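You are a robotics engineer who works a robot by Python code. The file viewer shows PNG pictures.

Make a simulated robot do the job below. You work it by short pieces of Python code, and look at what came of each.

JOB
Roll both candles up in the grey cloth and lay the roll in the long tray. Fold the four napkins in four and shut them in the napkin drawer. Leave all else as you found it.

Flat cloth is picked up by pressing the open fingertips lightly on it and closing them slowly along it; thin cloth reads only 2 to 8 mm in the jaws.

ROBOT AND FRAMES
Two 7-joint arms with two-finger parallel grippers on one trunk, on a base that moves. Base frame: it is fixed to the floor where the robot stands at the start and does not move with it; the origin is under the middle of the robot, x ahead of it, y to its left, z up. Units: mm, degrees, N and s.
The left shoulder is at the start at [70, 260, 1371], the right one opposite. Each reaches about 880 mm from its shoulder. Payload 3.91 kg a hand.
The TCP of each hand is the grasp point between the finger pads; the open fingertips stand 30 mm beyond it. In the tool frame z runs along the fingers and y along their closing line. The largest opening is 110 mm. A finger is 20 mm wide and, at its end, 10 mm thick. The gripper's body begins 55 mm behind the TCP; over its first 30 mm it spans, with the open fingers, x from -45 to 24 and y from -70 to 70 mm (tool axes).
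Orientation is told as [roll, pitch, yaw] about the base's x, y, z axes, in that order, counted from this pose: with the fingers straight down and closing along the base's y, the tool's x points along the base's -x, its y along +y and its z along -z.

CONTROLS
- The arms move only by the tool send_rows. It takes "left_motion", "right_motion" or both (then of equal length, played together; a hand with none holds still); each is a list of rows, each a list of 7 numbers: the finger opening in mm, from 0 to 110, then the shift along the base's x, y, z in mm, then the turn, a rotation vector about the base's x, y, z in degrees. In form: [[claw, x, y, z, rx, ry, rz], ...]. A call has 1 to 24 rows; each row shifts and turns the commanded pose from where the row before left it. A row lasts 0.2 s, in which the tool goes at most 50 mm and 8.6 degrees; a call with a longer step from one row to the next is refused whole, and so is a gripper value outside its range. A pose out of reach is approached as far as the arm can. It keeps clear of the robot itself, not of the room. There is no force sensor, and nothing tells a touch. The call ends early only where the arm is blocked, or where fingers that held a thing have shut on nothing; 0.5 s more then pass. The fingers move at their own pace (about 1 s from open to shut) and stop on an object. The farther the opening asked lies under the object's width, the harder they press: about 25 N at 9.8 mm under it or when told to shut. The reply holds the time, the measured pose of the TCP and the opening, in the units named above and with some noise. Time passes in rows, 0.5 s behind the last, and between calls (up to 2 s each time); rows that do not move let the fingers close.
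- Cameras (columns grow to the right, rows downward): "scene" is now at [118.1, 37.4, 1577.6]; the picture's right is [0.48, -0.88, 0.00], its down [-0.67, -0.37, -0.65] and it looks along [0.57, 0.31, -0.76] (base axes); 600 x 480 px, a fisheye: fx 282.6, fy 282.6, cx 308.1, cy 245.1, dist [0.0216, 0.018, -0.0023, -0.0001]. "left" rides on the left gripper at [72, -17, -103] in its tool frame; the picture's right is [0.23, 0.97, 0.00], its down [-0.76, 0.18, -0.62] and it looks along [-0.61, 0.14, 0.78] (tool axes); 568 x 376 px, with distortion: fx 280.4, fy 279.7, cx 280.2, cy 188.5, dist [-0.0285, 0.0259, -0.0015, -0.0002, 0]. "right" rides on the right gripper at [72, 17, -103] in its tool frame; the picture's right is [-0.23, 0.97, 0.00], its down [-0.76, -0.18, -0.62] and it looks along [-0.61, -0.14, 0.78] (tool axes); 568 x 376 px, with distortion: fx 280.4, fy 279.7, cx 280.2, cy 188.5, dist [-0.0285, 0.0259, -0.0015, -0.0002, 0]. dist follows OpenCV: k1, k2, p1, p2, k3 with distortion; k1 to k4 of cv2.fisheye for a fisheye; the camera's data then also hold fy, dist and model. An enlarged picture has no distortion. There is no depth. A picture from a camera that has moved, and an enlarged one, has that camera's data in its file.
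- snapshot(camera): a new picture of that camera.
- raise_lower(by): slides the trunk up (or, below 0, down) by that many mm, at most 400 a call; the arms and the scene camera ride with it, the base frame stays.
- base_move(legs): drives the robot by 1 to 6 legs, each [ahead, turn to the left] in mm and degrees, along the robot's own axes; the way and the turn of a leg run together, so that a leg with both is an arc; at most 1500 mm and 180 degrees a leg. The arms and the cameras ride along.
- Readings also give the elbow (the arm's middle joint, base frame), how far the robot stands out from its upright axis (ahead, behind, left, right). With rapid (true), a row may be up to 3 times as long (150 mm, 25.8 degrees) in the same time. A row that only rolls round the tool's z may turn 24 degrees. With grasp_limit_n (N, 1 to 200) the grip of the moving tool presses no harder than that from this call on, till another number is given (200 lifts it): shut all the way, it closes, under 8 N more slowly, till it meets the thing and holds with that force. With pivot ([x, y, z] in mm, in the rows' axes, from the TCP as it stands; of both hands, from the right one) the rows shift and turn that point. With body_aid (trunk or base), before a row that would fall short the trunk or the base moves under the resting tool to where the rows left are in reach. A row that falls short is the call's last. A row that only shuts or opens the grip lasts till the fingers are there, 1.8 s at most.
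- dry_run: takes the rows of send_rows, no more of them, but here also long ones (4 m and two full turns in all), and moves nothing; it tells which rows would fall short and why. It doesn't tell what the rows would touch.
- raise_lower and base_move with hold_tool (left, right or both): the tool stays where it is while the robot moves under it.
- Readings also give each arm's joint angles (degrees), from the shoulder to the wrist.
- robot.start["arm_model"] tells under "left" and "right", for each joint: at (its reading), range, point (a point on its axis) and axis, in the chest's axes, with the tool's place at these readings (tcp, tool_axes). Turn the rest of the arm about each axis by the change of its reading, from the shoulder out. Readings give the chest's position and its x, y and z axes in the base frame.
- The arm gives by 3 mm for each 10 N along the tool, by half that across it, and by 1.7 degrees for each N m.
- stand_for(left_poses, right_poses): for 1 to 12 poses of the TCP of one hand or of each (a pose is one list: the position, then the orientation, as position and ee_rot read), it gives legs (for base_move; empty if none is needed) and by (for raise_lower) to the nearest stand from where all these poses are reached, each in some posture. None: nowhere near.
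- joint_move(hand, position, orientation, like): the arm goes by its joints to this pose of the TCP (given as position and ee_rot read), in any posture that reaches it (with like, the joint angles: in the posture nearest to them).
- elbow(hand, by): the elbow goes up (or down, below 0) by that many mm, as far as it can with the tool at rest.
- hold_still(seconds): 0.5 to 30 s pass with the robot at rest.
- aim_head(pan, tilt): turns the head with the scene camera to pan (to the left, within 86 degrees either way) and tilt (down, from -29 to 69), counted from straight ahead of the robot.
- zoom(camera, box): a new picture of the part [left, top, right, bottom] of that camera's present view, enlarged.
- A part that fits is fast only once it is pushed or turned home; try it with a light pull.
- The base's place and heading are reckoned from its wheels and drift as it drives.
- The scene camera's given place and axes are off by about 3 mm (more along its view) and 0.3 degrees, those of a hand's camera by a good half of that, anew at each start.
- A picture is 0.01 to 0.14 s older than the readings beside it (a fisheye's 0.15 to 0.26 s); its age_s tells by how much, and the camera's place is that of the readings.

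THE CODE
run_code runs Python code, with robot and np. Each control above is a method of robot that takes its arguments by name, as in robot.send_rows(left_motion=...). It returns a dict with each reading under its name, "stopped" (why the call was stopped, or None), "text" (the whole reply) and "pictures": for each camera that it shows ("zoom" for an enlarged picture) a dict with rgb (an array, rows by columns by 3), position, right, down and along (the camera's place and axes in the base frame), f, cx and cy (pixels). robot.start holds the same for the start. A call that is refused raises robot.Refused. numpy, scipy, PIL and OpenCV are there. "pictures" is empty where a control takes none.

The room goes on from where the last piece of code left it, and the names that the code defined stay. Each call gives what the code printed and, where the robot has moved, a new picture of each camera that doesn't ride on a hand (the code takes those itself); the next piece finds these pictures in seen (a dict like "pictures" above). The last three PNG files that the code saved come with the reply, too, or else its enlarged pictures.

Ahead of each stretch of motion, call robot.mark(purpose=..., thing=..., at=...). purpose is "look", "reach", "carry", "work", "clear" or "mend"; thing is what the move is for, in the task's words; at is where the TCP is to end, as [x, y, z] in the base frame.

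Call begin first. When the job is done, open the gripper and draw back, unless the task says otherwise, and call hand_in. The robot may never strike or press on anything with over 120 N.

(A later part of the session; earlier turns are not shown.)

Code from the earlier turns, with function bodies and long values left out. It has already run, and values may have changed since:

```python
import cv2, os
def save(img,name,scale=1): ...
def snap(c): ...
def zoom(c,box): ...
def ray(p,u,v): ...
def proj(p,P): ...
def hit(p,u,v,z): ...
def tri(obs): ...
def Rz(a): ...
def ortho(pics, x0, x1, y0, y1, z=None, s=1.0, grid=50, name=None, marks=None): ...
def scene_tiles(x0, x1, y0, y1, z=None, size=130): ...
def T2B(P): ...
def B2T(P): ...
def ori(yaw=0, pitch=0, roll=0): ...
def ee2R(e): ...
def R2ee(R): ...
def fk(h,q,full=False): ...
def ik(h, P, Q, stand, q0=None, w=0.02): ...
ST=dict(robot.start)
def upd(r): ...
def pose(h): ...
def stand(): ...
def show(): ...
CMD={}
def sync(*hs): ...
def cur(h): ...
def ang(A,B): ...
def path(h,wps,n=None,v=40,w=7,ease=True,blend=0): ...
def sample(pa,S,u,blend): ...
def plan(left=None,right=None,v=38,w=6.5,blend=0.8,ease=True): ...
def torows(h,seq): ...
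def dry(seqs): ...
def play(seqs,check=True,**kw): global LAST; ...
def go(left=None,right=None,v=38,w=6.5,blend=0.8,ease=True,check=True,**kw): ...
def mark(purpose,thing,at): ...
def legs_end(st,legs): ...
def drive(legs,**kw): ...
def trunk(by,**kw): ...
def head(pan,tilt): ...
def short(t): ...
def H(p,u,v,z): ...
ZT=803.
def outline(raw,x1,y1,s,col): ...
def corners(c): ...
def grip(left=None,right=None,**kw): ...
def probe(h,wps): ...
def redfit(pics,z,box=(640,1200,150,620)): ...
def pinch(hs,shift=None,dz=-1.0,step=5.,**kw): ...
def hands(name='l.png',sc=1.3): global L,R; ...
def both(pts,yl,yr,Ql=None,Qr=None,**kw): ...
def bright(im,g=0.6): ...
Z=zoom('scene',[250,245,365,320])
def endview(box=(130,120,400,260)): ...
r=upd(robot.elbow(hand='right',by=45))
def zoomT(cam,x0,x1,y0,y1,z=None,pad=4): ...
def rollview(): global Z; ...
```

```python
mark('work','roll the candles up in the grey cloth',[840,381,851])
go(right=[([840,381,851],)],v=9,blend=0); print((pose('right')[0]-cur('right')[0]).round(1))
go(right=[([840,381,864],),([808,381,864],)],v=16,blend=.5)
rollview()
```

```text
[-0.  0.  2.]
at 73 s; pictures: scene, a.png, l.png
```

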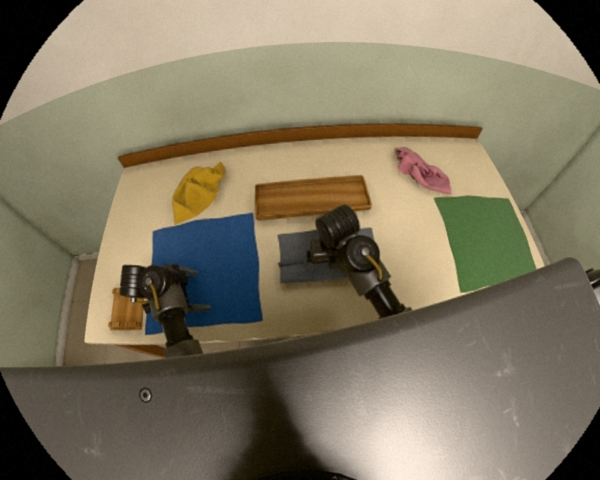

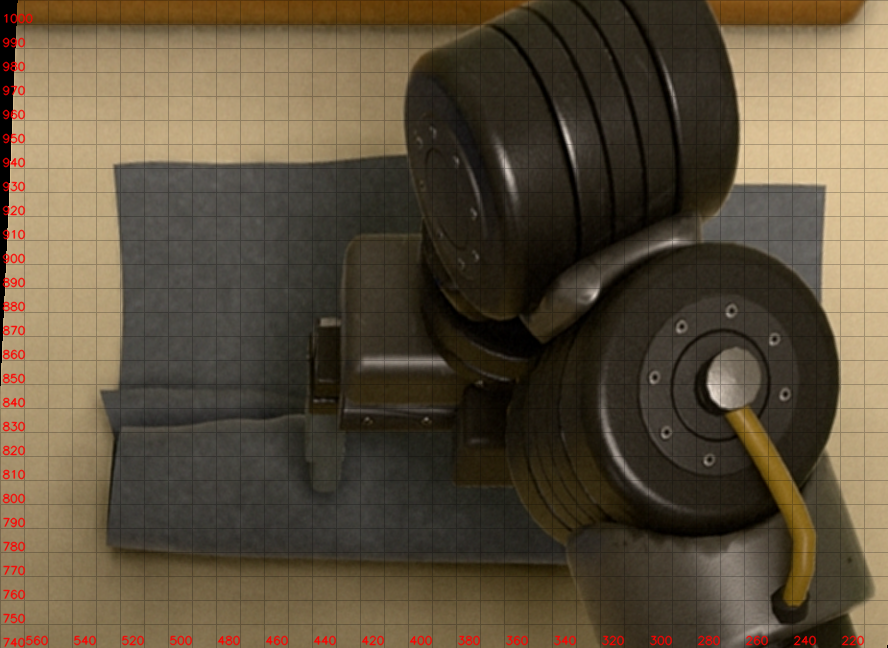

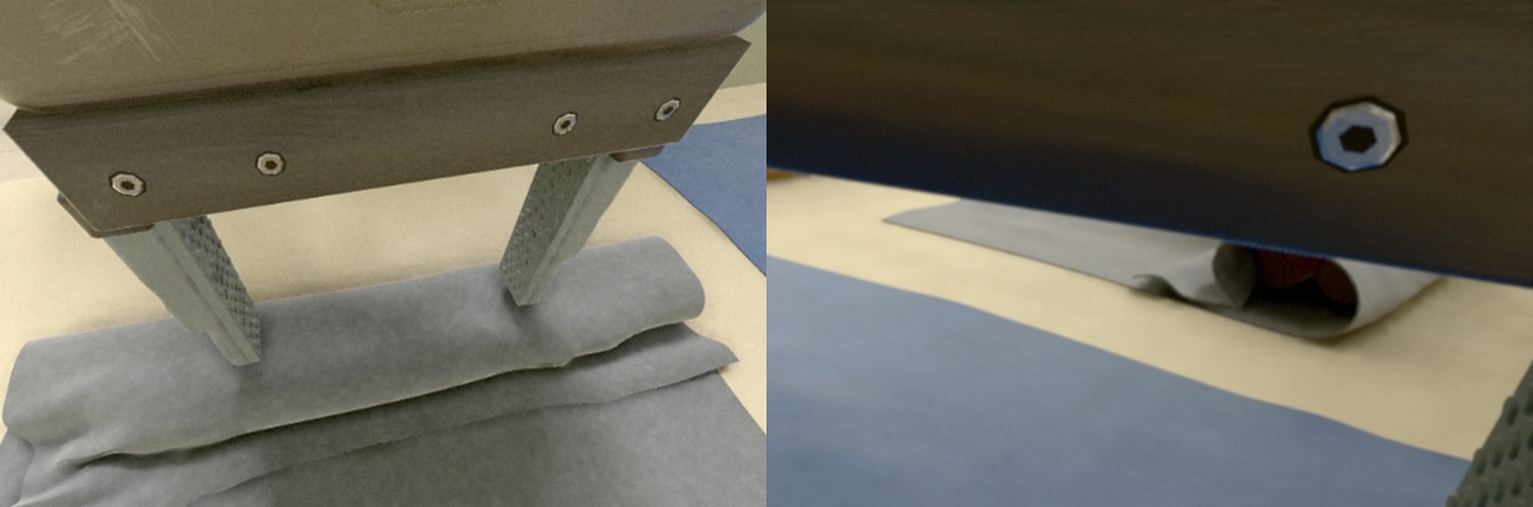

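```python
mark('work','roll the candles up in the grey cloth',[896,381,851.5])
go(right=[([768,381,864],ori(150),60),([766,381,850.5],)],v=14,blend=.4)
print((pose('right')[0]-cur('right')[0]).round(1))
go(right=[([830,381,851],)],v=9,blend=0); print((pose('right')[0]-cur('right')[0]).round(1))
rollview()
```

```text
[-0.2 -0.1 -0.5]
[0.2 0.1 1.7]
at 77 s; pictures: scene, a.png, l.png
```

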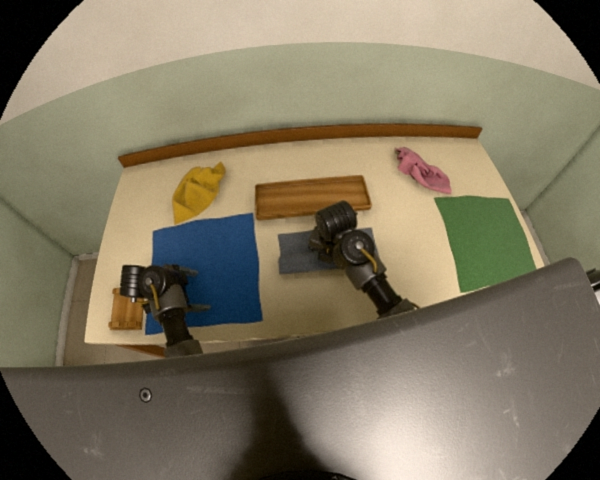

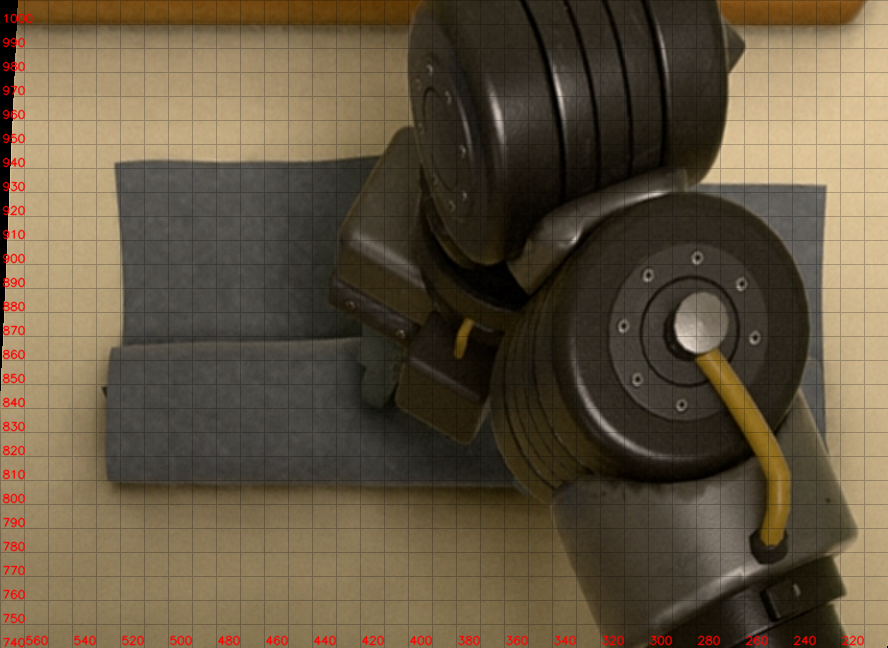

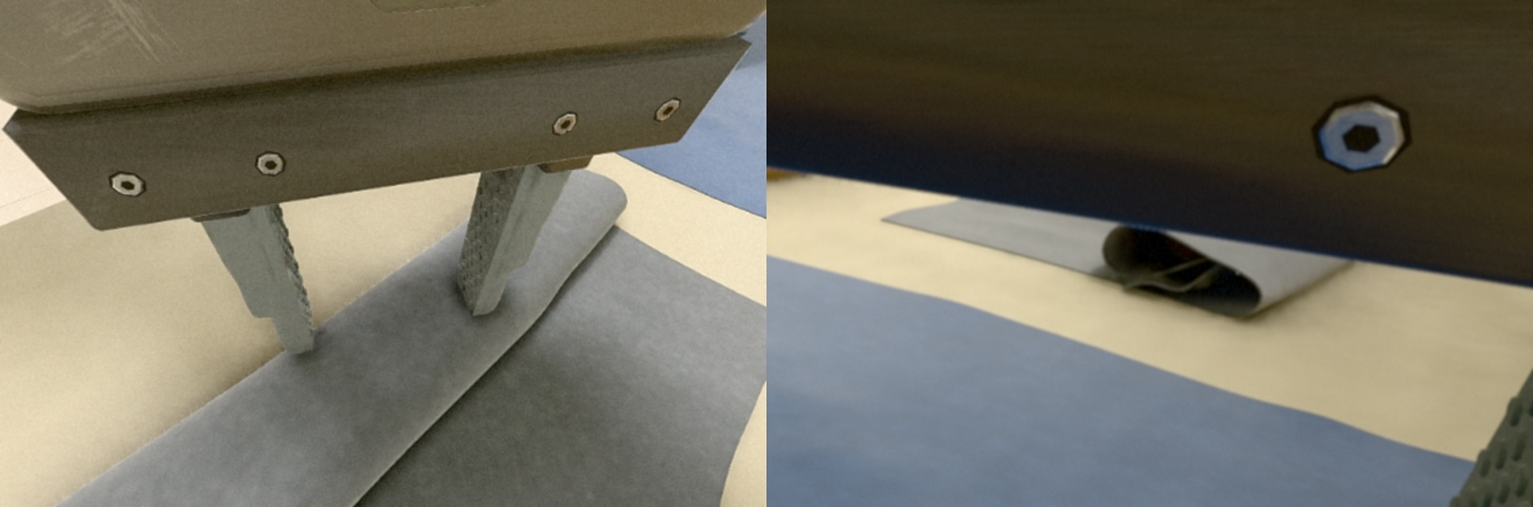

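```python
go(right=[([892,381,851.3],)],v=10,blend=0); print((pose('right')[0]-cur('right')[0]).round(1))
rollview()
```

```text
[ 0.3 -0.2  1.1]
at 79 s; pictures: scene, a.png, l.png
```

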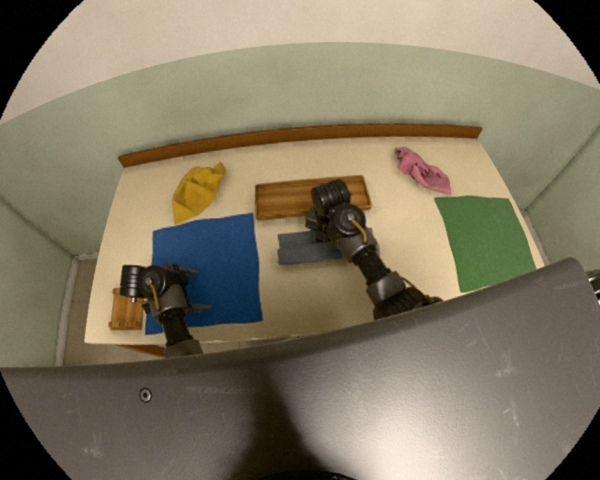

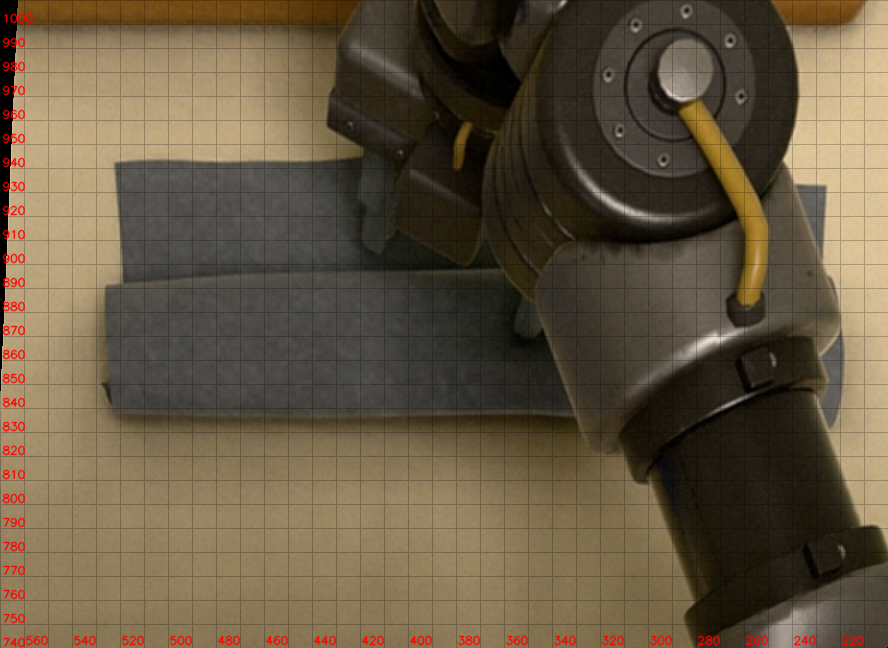

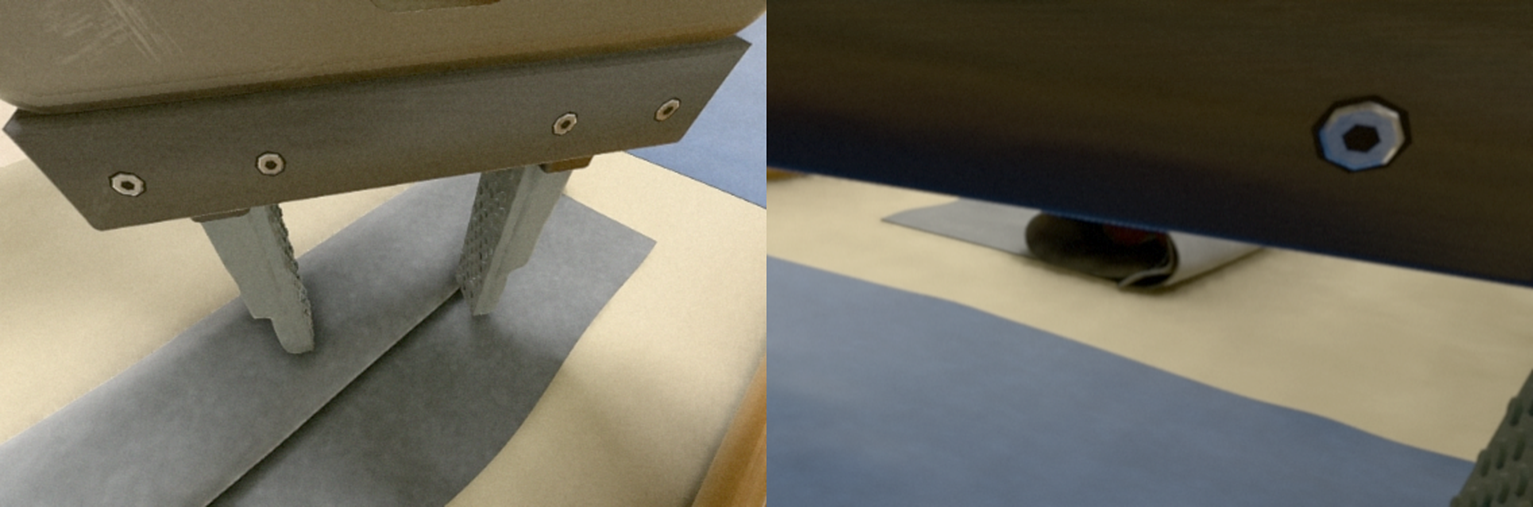

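```python
def rows_z(h,zs):
    P,Q,g=cur(h); return [(np.array([P[0],P[1],z]),Q,g) for z in zs]
s=rows_z('right',[852,852.7,853.5,856,863]); Q=s[0][1]
s+=[(np.array([x,381,865.]),Q,60) for x in (875,845,828)]
play({'right':s}); rollview()
```

```text
at 81 s; pictures: scene, a.png, l.png
```

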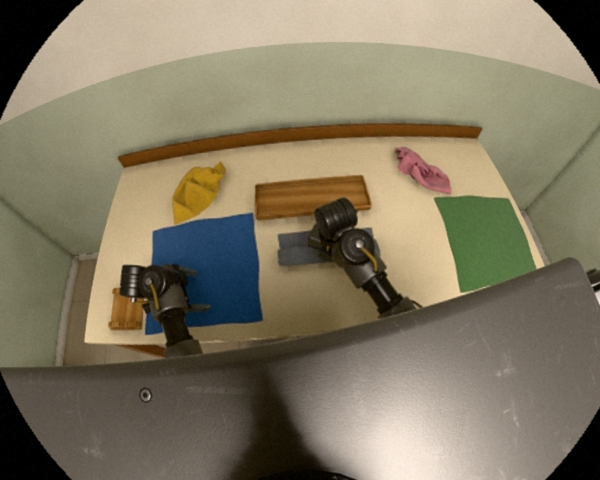

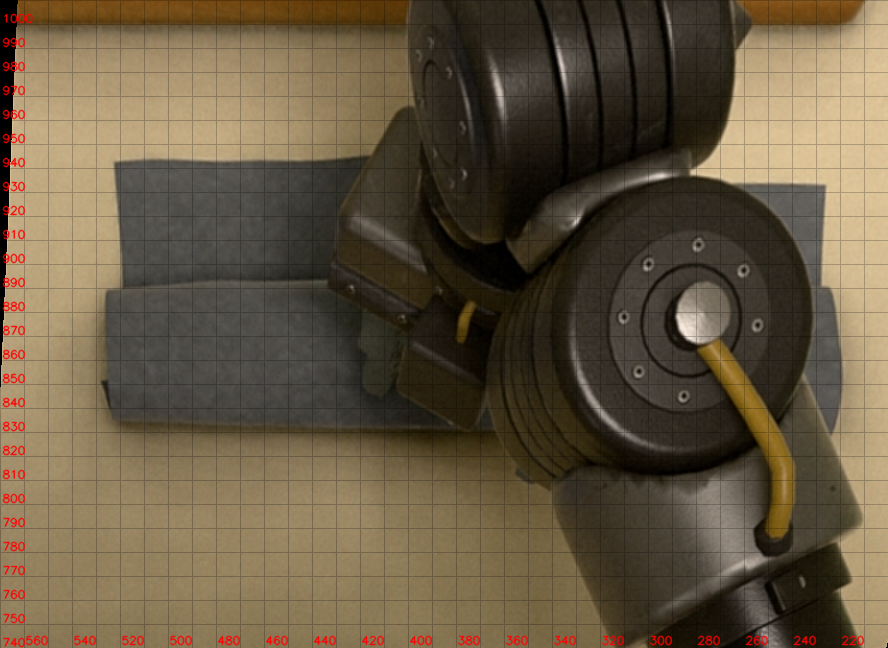

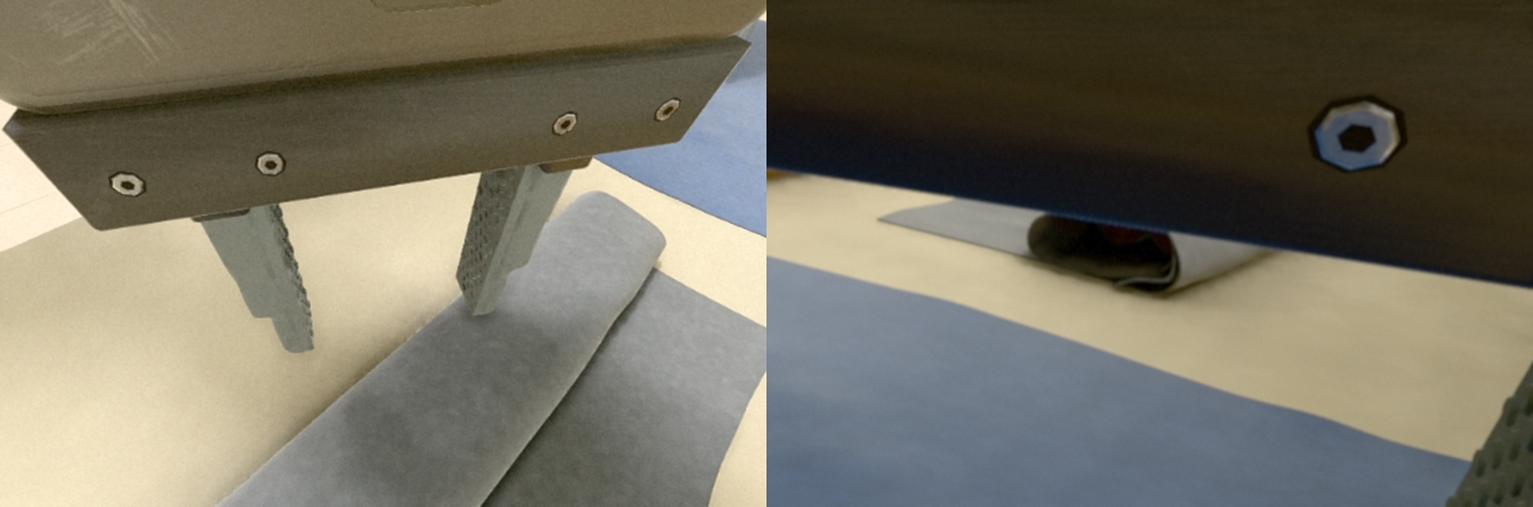

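```python
mark('work','roll the candles up in the grey cloth',[950,381,851.5])
go(right=[([823,381,862],),([823,381,850.8],),([826,381,850.8],)],v=8,blend=0); print((pose('right')[0]-cur('right')[0]).round(1))
go(right=[([950,381,851.3],)],v=12,blend=0); print((pose('right')[0]-cur('right')[0]).round(1))
rollview()
```

```text
[ 0.  -0.3  0.1]
[0.7 0.1 1.8]
at 86 s; pictures: scene, a.png, l.png
```

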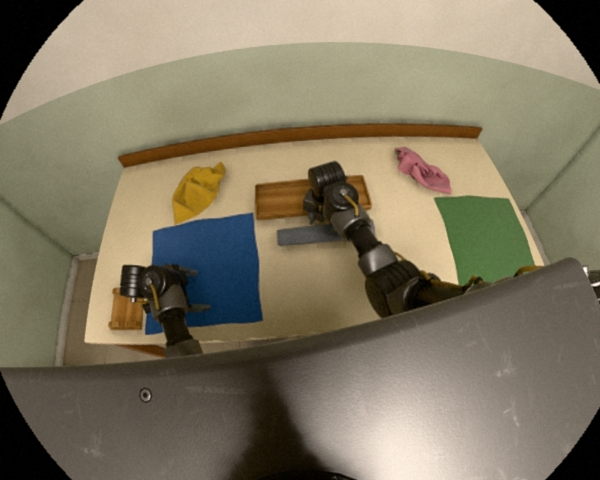

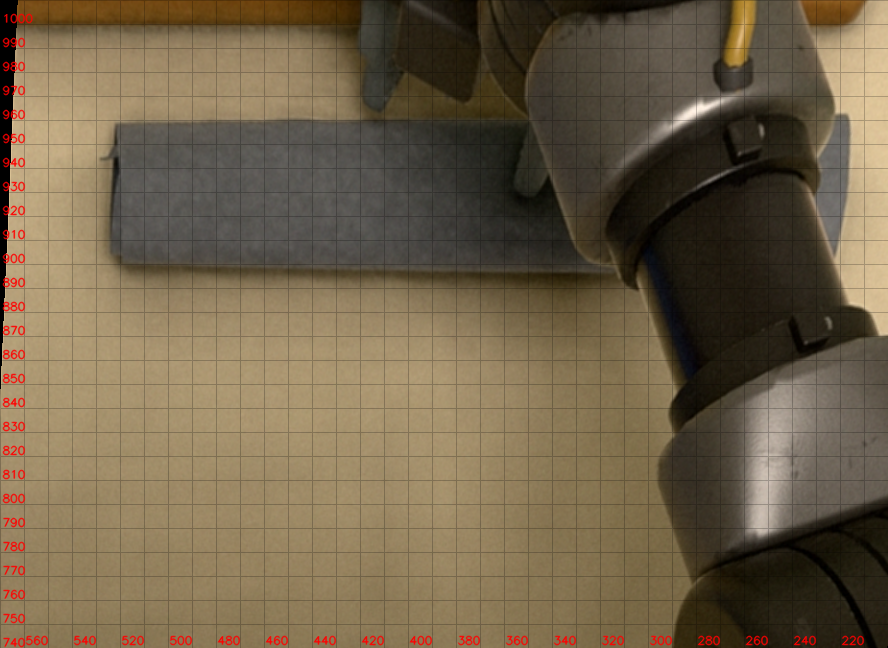

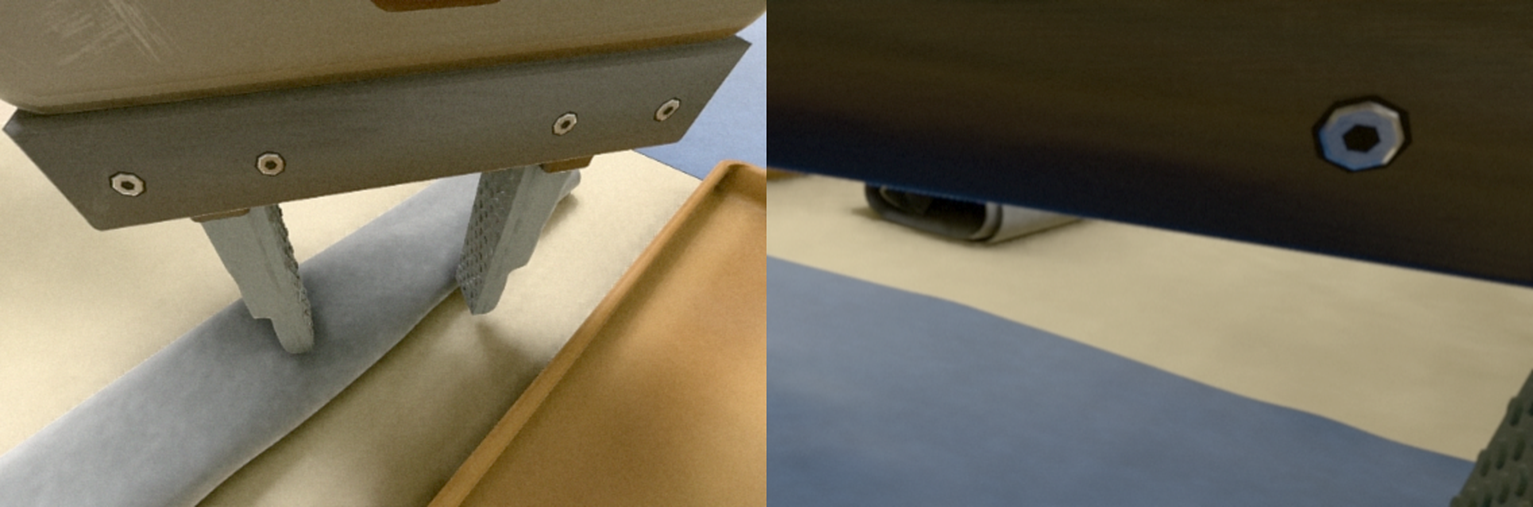

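```python
s=rows_z('right',[852.3,853.2,854.5,858,865]); Q=s[0][1]
s+=[(np.array([x,381,866.]),Q,60) for x in (935,905,889)]
play({'right':s})
Z=zoomT('scene',860,1000,400,550); raw=ortho(Z,860,1000,430,500,z=815,s=4)
col=raw.astype(float).mean(1); g=np.nonzero(col[:,0]-col[:,2]<18)[0]; print('roll front/rear',1000-g.min()/4,1000-g.max()/4)
rear=1000-g.max()/4
x0=rear+12-4-17
mark('work','roll the candles up in the grey cloth',[x0+56,381,851.5])
go(right=[([x0,381,862],),([x0,381,851],),([x0+3,381,851],)],v=9,blend=0)
go(right=[([x0+56,381,851.5],)],v=10,blend=0); print((pose('right')[0]-cur('right')[0]).round(1))
s=rows_z('right',[852.5,853.5,855,859,868]); play({'right':s})
rollview()
```

```text
roll front/rear 959.0 900.75
[0.9 0.6 1.5]
at 92 s; pictures: scene, a.png, l.png
```

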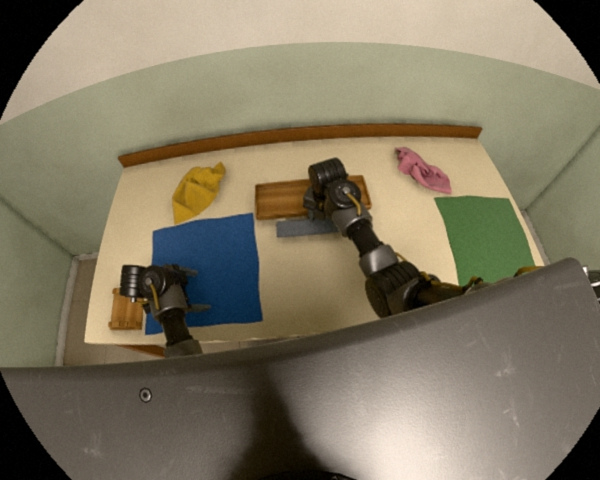

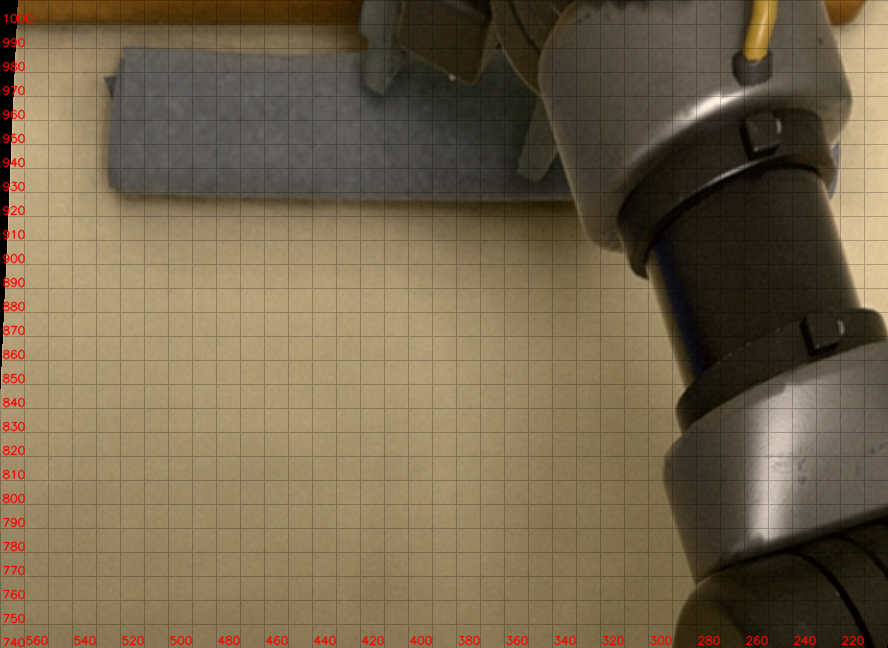

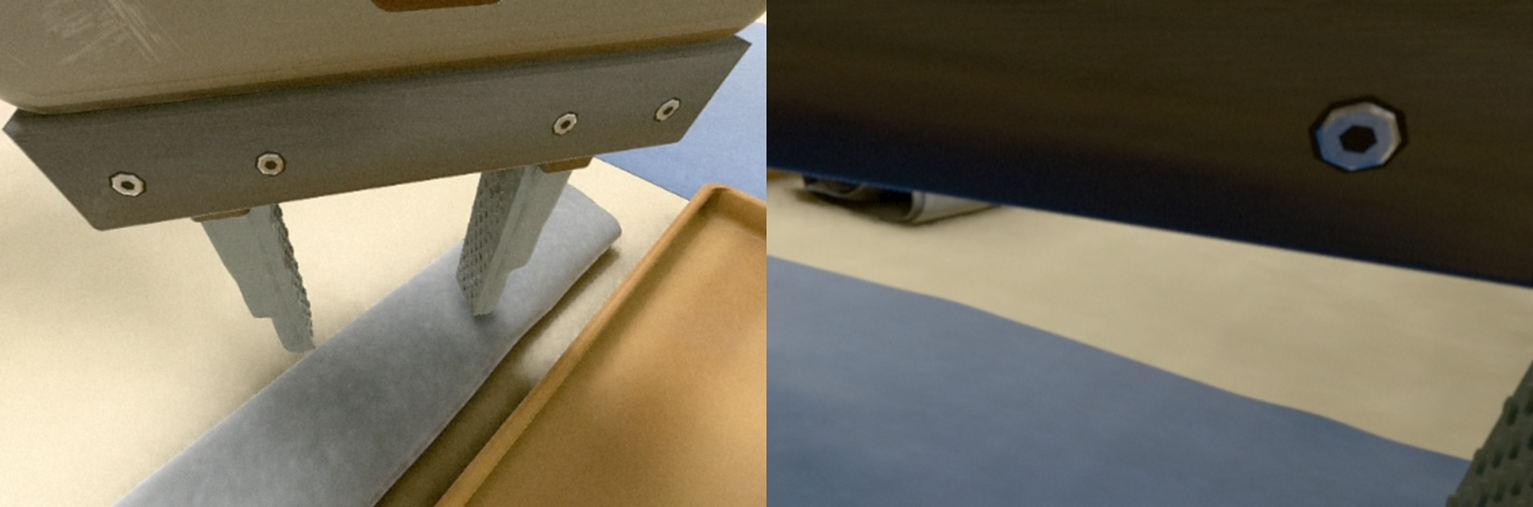

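```python
st=stand()
for cz in (1371,1320,1300,1280):
    s2=(st[0],st[1],st[2],cz); q=ST['right_joint angles']; out=[]
    for P in ([952,381,832],[952,381,895],[1095,392,885],[1075,392,836]):
        q,e=ik('right',P,ori(90),s2,q); out.append((q.round().astype(int).tolist(),round(e)))
    print(cz,out)
R=snap('right'); 
# rim height: compare the near rim's outer top edge between right camera and scene for several heights
Zs=zoomT('scene',990,1180,380,610)
ims=[]
for z in (803,812,821):
    a=ortho(R,980,1100,380,600,z=z,s=2,grid=0); b=ortho(Zs,980,1100,380,600,z=z,s=2,grid=0); ims.append(np.hstack([a,b]))
im=np.vstack(ims).copy()
for k in range(3):
    for x in range(990,1100,10): cv2.line(im,(425,k*240+(1100-x)*2),(455,k*240+(1100-x)*2),(0,0,255),1); cv2.putText(im,str(x),(457,k*240+(1100-x)*2+3),0,.33,(0,0,255),1)
save(im,'a.png',1.4)
```

```text
1371 [([25, -7, -16, 66, 28, -92, -96], 0), ([26, -3, -22, 77, 29, -104, -92], 0), ([60, -8, -5, 11, 0, -70, -75], 10), ([56, -8, -6, 10, 0, -65, -75], 14)]
1320 [([26, -4, -20, 76, 26, -102, -91], 0), ([28, -2, -22, 85, 22, -113, -85], 0), ([56, -9, -5, 28, 8, -85, -83], 0), ([52, -9, -5, 27, 8, -79, -82], 0)]
1300 [([26, -3, -21, 79, 25, -106, -89], 0), ([27, -6, -11, 87, 0, -113, -72], 11), ([54, -8, -5, 35, -1, -90, -75], 0), ([50, -8, -6, 35, 0, -85, -74], 0)]
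1280 [([27, -2, -21, 82, 23, -109, -87], 0), ([28, -6, -11, 88, 0, -113, -72], 25), ([54, -8, -5, 40, -1, -94, -75], 0), ([49, -7, -6, 41, 0, -90, -74], 0)]
at 92 s; pictures: a.png
```

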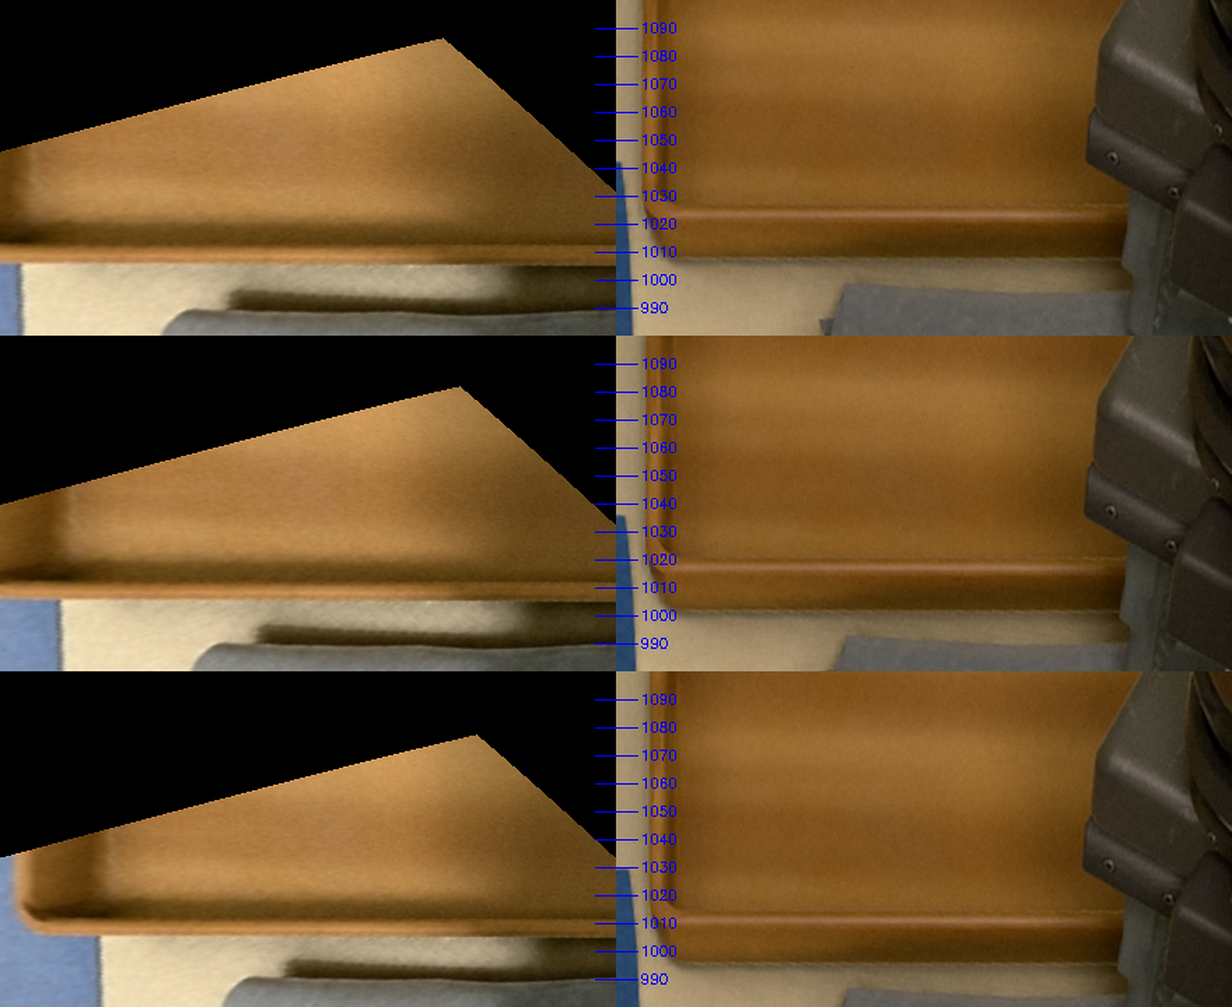

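```python
mark('reach','roll',[954,381,832])
wl=[([770,830,940],ori(-70,-25),40)]
wr=[([954,381,892],ori(90),68)]
print(probe('left',wl),probe('right',wr))
go(left=wl,right=wr); show()
R=snap('right'); ortho(R,900,1060,300,560,z=815,s=3,grid=10,name='a.png'); save(R['rgb'][::-1,::-1],'l.png',1.4)
```

```text
OK OK
left [769.8 828.9 940.4] z-axis [ 0.43 -0.   -0.91] y-axis [0.85 0.34 0.4 ] w 39.9 q [-4, 10, -10, 125, 55, -97, -116] elb [429. 807. 996.]
right [955.3 380.4 891.3] z-axis [ 0.  0. -1.] y-axis [-1. -0. -0.] w 66.1 q [27, -3, -22, 76, 32, -103, -95] elb [ 671.  281. 1047.]
stand [ 386.5  483.2    5.2 1371. ] out [620.0, 280.0, 410.0, 320.0] t 94.8 stopped None 16:46
at 95 s; pictures: scene, a.png, l.png
```

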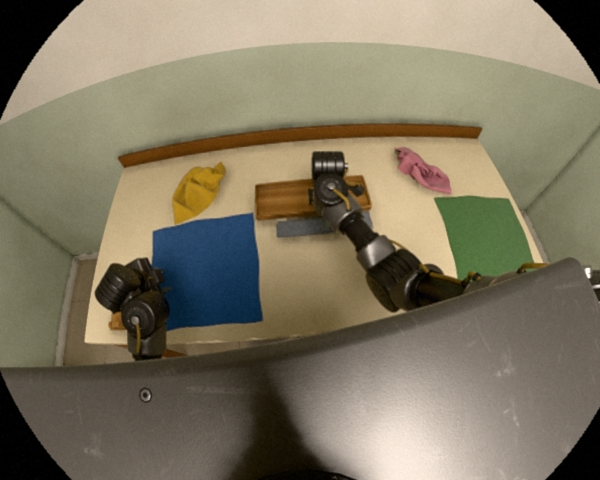

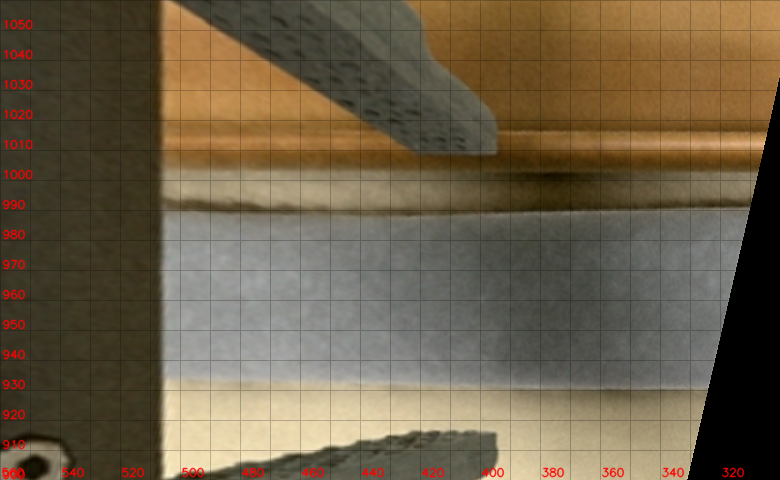

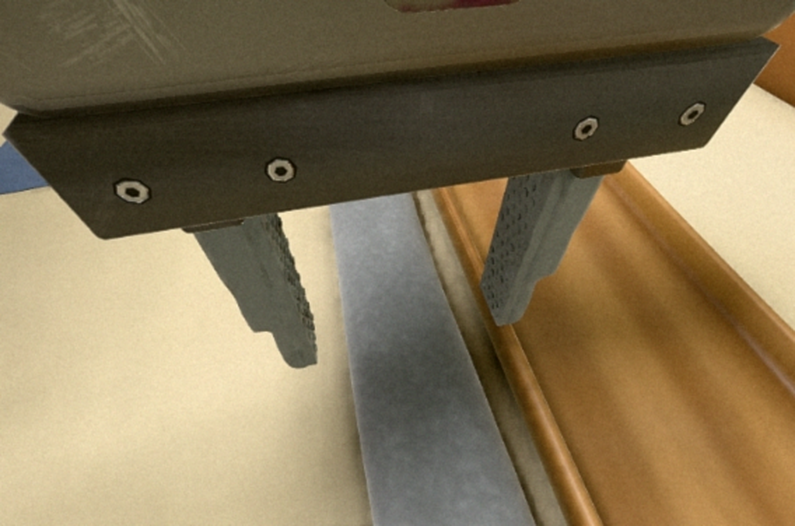

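```python
trunk(-50); CMD['right'][2]=66.; show()
go(right=[([956,380,832.3],ori(90),66)],v=8); print((pose('right')[0]-cur('right')[0]).round(1))
Q=ori(90)
s=[(np.array([x,380,832.3]),Q,g) for x,g in((955.5,61),(954.5,56),(953.5,51),(953,46))]+[(np.array([953,380,832.3]),Q,0)]*4
play({'right':s},check=False,grasp_limit_n=20); show()
R=snap('right'); save(bright(R['rgb'][::-1,::-1],.8),'l.png',1.4)
```

```text
left [770.1 829.3 890.8] z-axis [ 0.43 -0.   -0.9 ] y-axis [0.85 0.34 0.4 ] w 39.9 q [-4, 10, -10, 125, 55, -97, -116] elb [430. 807. 946.]
right [955.4 380.6 841.8] z-axis [ 0.  0. -1.] y-axis [-1. -0. -0.] w 66.1 q [27, -3, -22, 76, 33, -104, -96] elb [672. 281. 997.]
stand [ 386.3  483.3    5.2 1320.7] out [620.0, 280.0, 410.0, 320.0] t 96.0 stopped None 16:47
[-0.5  0.9  0.5]
left [769.7 829.5 890.4] z-axis [ 0.43 -0.   -0.9 ] y-axis [0.85 0.34 0.4 ] w 39.9 q [-4, 10, -10, 125, 55, -97, -116] elb [430. 807. 946.]
right [952.9 380.8 834.1] z-axis [-0. -0. -1.] y-axis [-1.    0.01  0.  ] w 41.8 q [26, -4, -22, 74, 33, -102, -95] elb [669. 283. 996.]
stand [ 386.   483.7    5.2 1320.7] out [610.0, 280.0, 410.0, 320.0] t 99.7 stopped None 16:47
at 100 s; pictures: scene, l.png
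```

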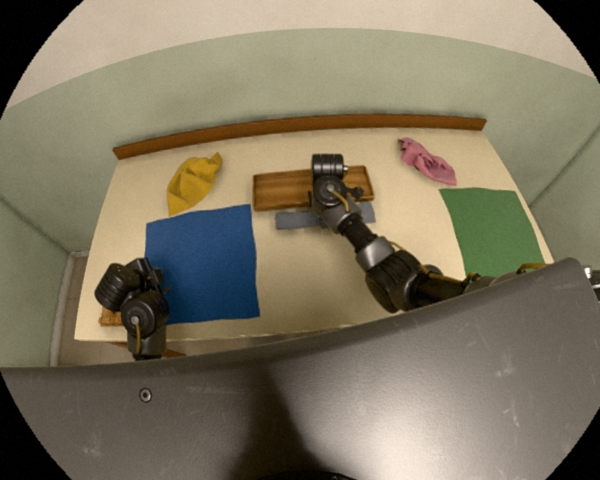

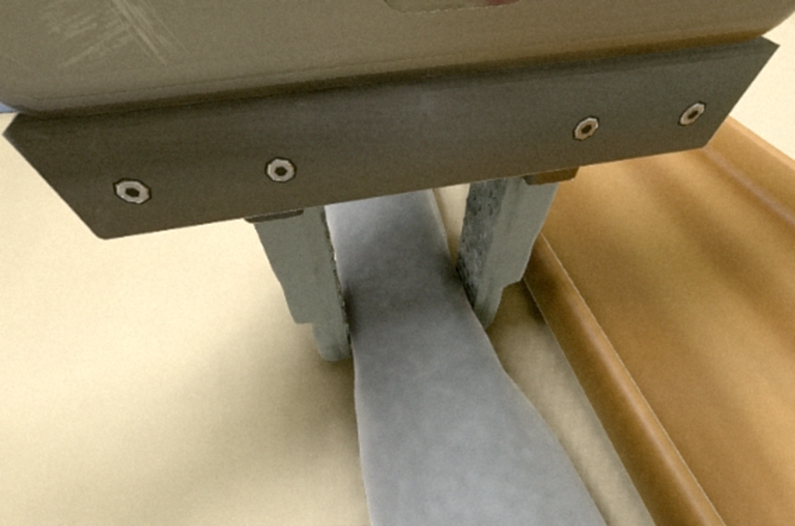

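```python
mark('carry','roll',[1072,399,837])
go(right=[([953,380,880],)],v=10); show()
R=snap('right'); Zl=zoomT('left',880,1040,380,560,845); Z=zoomT('scene',900,1160,190,600,830)
save(bright(np.hstack([R['rgb'][::-1,::-1],cv2.resize(Zl['rgb'],(568,376))[::-1,::-1]]),.8),'l.png',1.3); save(Z['rgb'],'z.png')
```

```text
left [770.3 829.3 890.4] z-axis [ 0.43 -0.   -0.9 ] y-axis [0.85 0.34 0.4 ] w 39.9 q [-4, 10, -10, 125, 55, -97, -116] elb [430. 807. 946.]
right [952.6 380.5 879.5] z-axis [-0. -0. -1.] y-axis [-1.    0.01  0.  ] w 41.8 q [28, -1, -26, 82, 32, -111, -92] elb [ 681.  267. 1001.]
stand [ 386.7  483.3    5.2 1320.7] out [610.0, 280.0, 410.0, 320.0] t 101.3 stopped None 16:47
at 101 s; pictures: scene, l.png, z.png
```

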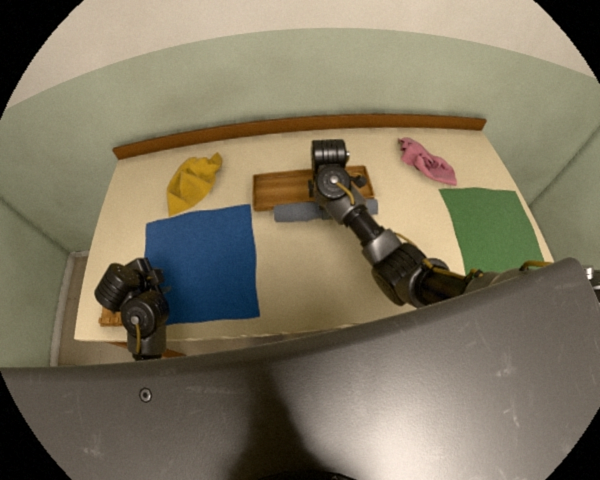

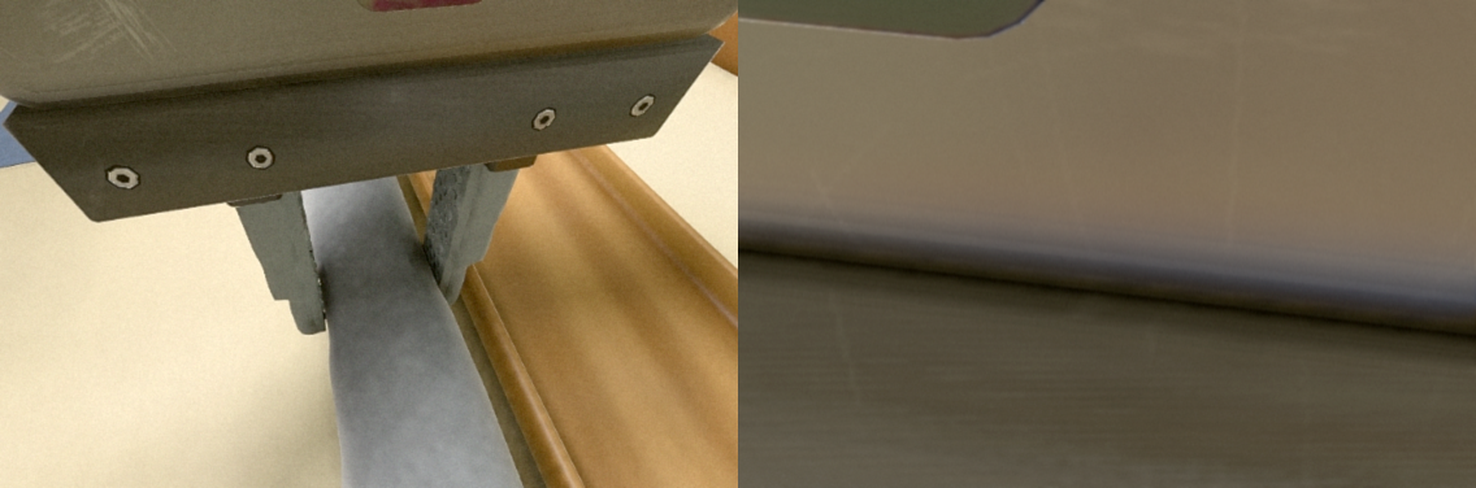

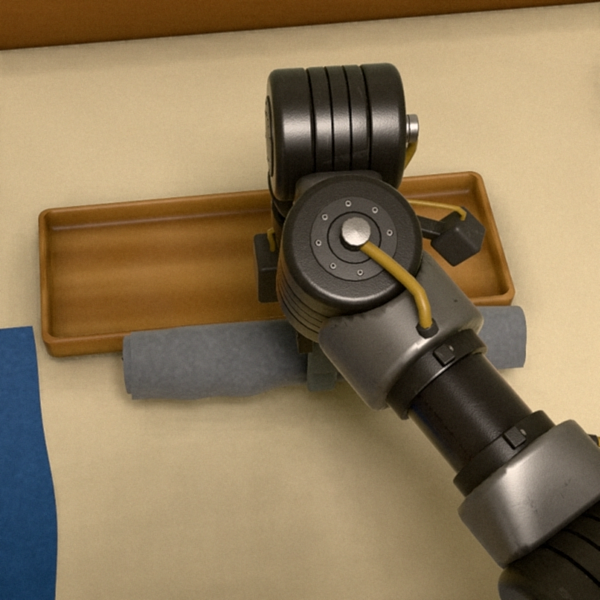

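```python
w1=[([975,383,887],),([1085,399,884],),([1096,399,866],)]
w2=[([1094,399,857],),([1080,399,845],),([1072,399,839],)]
print(probe('right',w1+w2))
go(right=w1,v=22); go(right=w2,v=7,blend=.5); show(); print((pose('right')[0]-cur('right')[0]).round(1))
R=snap('right'); Z=zoomT('scene',980,1160,190,600,815)
save(bright(R['rgb'][::-1,::-1],.8),'l.png',1.3); save(Z['rgb'],'z.png')
```

```text
OK
DRY: right hand would fall short: row 2 (row 2: the arm is stretched; short by 7.0 mm and 0.0 degrees; another posture of the arm reaches the last pose; with body_aid the robot looks for a place from which the rows are in reach)
Traceback (most recent call last):
  File "code52", line 5, in <module>
    go(right=w1,v=22); go(right=w2,v=7,blend=.5); show(); print((pose('right')[0]-cur('right')[0]).round(1))
                       ~~^^^^^^^^^^^^^^^^^^^^^^^
  File "code10", line 66, in go
    return play(plan(left,right,v,w,blend,ease),check=check,**kw)
  File "code10", line 53, in play
    if 'fall short' in t and 'body_aid' not in kw: print('DRY:',t); raise RuntimeError('out of reach')
                                                                    ^^^^^^^^^^^^^^^^^^^^^^^^^^^^^^^^^^
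RuntimeError: out of reach
at 104 s; pictures: scene
```

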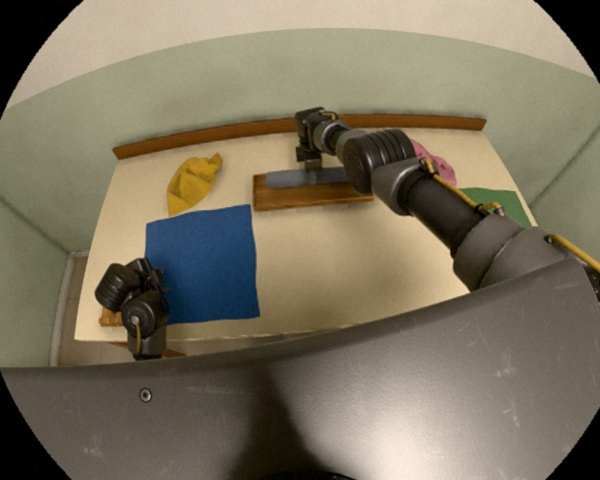

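```python
show(); Z=zoomT('scene',1020,1190,300,600,830); save(Z['rgb'],'z.png')
for w2 in ([([1091,399,858],),([1079,399,846],),([1071,399,839],)],[([1088,399,858],),([1077,399,846],),([1069,399,839],)]):
    print(short(dry(plan(right=w2,v=7,blend=.5))))
```

```text
left [770.3 829.5 890.2] z-axis [ 0.42 -0.   -0.91] y-axis [0.85 0.34 0.4 ] w 39.9 q [-4, 10, -10, 125, 55, -97, -116] elb [430. 806. 946.]
right [1095.   399.   865.8] z-axis [-0. -0. -1.] y-axis [-1.  0.  0.] w 41.8 q [63, -9, -5, 9, 0, -72, -74] elb [ 820.  323. 1180.]
stand [ 386.7  483.6    5.2 1321.3] out [760.0, 280.0, 410.0, 320.0] t 103.8 stopped None 16:48
OK
OK
at 104 s; pictures: scene, z.png
```

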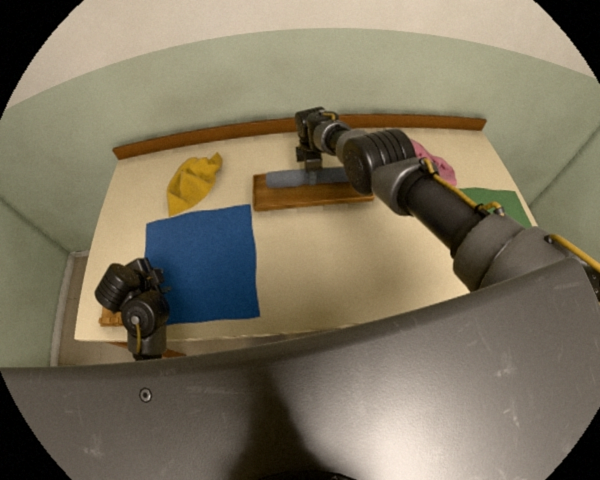

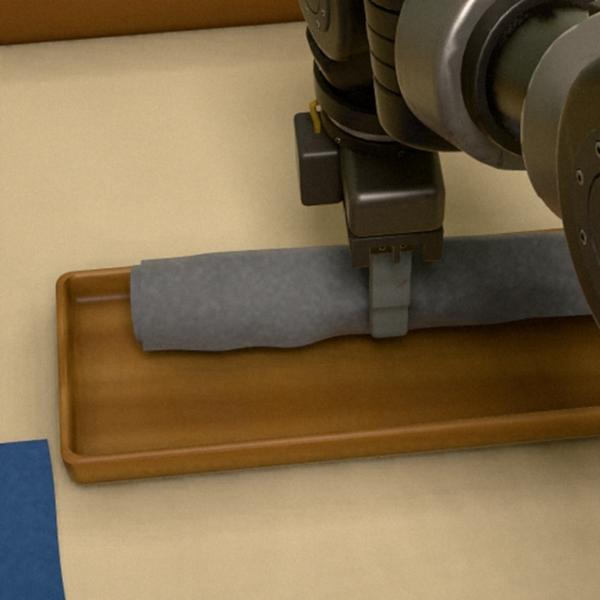

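```python
go(right=[([1091,399,858],),([1077,399,848],),([1065,399,840],),([1064,399,837.5],)],v=7,blend=.4); print((pose('right')[0]-cur('right')[0]).round(1), ST['right_gripper_width'])
Z=zoomT('scene',1000,1160,300,600,815); save(Z['rgb'],'z.png'); R=snap('right'); save(bright(R['rgb'][::-1,::-1],.8),'l.png',1.3)
```

```text
right off by [1.2 0.5 2.8]
[1.2 0.5 2.8] 41.8
at 106 s; pictures: scene, z.png, l.png
```

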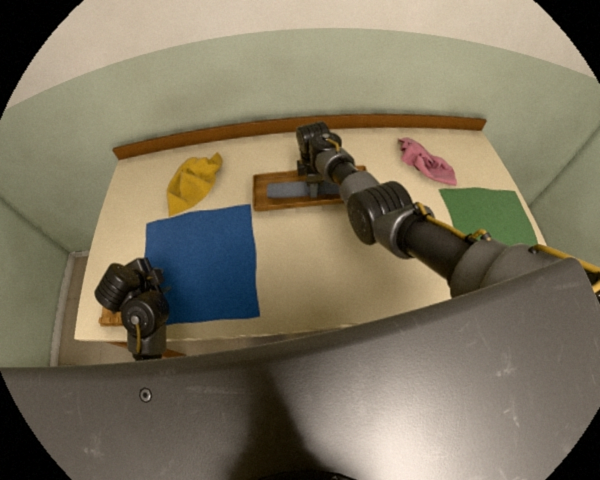

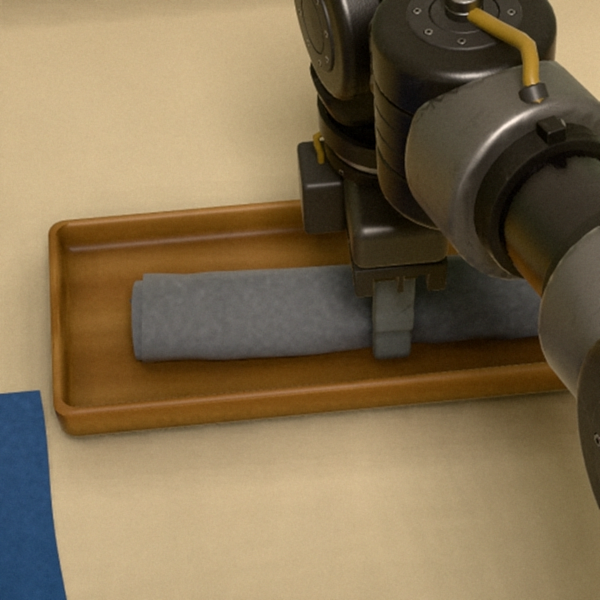

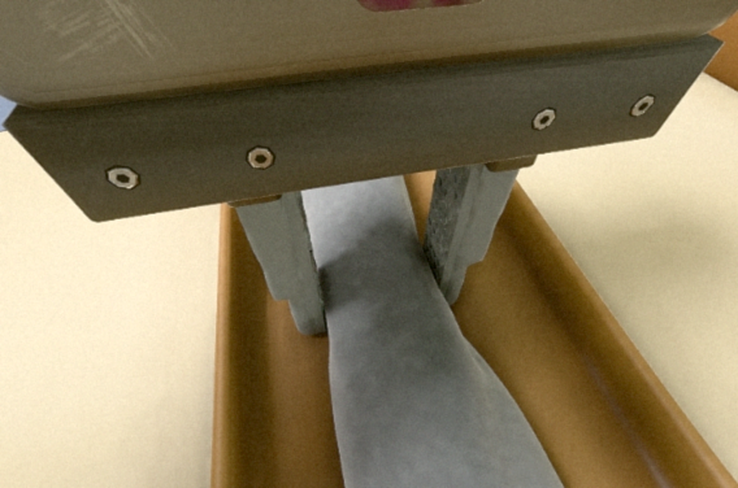

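```python
mark('clear','roll',[820,300,915])
Q=ori(90)
s=[(np.array([x,399,z]),Q,g) for x,z,g in((1065,840.5,44),(1066,841,50),(1068,841.5,58),(1070,842,66),(1070,843,66),(1070,854,66),(1068,872,66))]
s2=plan(right=[([1068,399,872],Q,66),([1030,385,895],ori(90,-8)),([800,290,915],ori(90,-20),40)])['right']
s2=[x for x in s2 if x[0][2]>874]
play({'right':s+s2},grasp_limit_n=200); show()
Z=zoomT('scene',1000,1160,190,600,815); ortho(Z,980,1180,180,620,z=815,s=2.5,grid=0,name='a.png')
```

```text
left [770.1 829.3 890.4] z-axis [ 0.43 -0.   -0.9 ] y-axis [0.85 0.34 0.4 ] w 39.9 q [-4, 10, -10, 125, 55, -97, -116] elb [430. 808. 945.]
right [799.  290.1 914.6] z-axis [ 0.34 -0.   -0.94] y-axis [-0.94  0.   -0.34] w 38.9 q [-4, 9, -14, 131, 1, -106, -69] elb [485. 179. 944.]
stand [ 386.3  483.4    5.2 1320.3] out [460.0, 280.0, 410.0, 370.0] t 109.9 stopped None 16:49
at 110 s; pictures: scene, a.png
```

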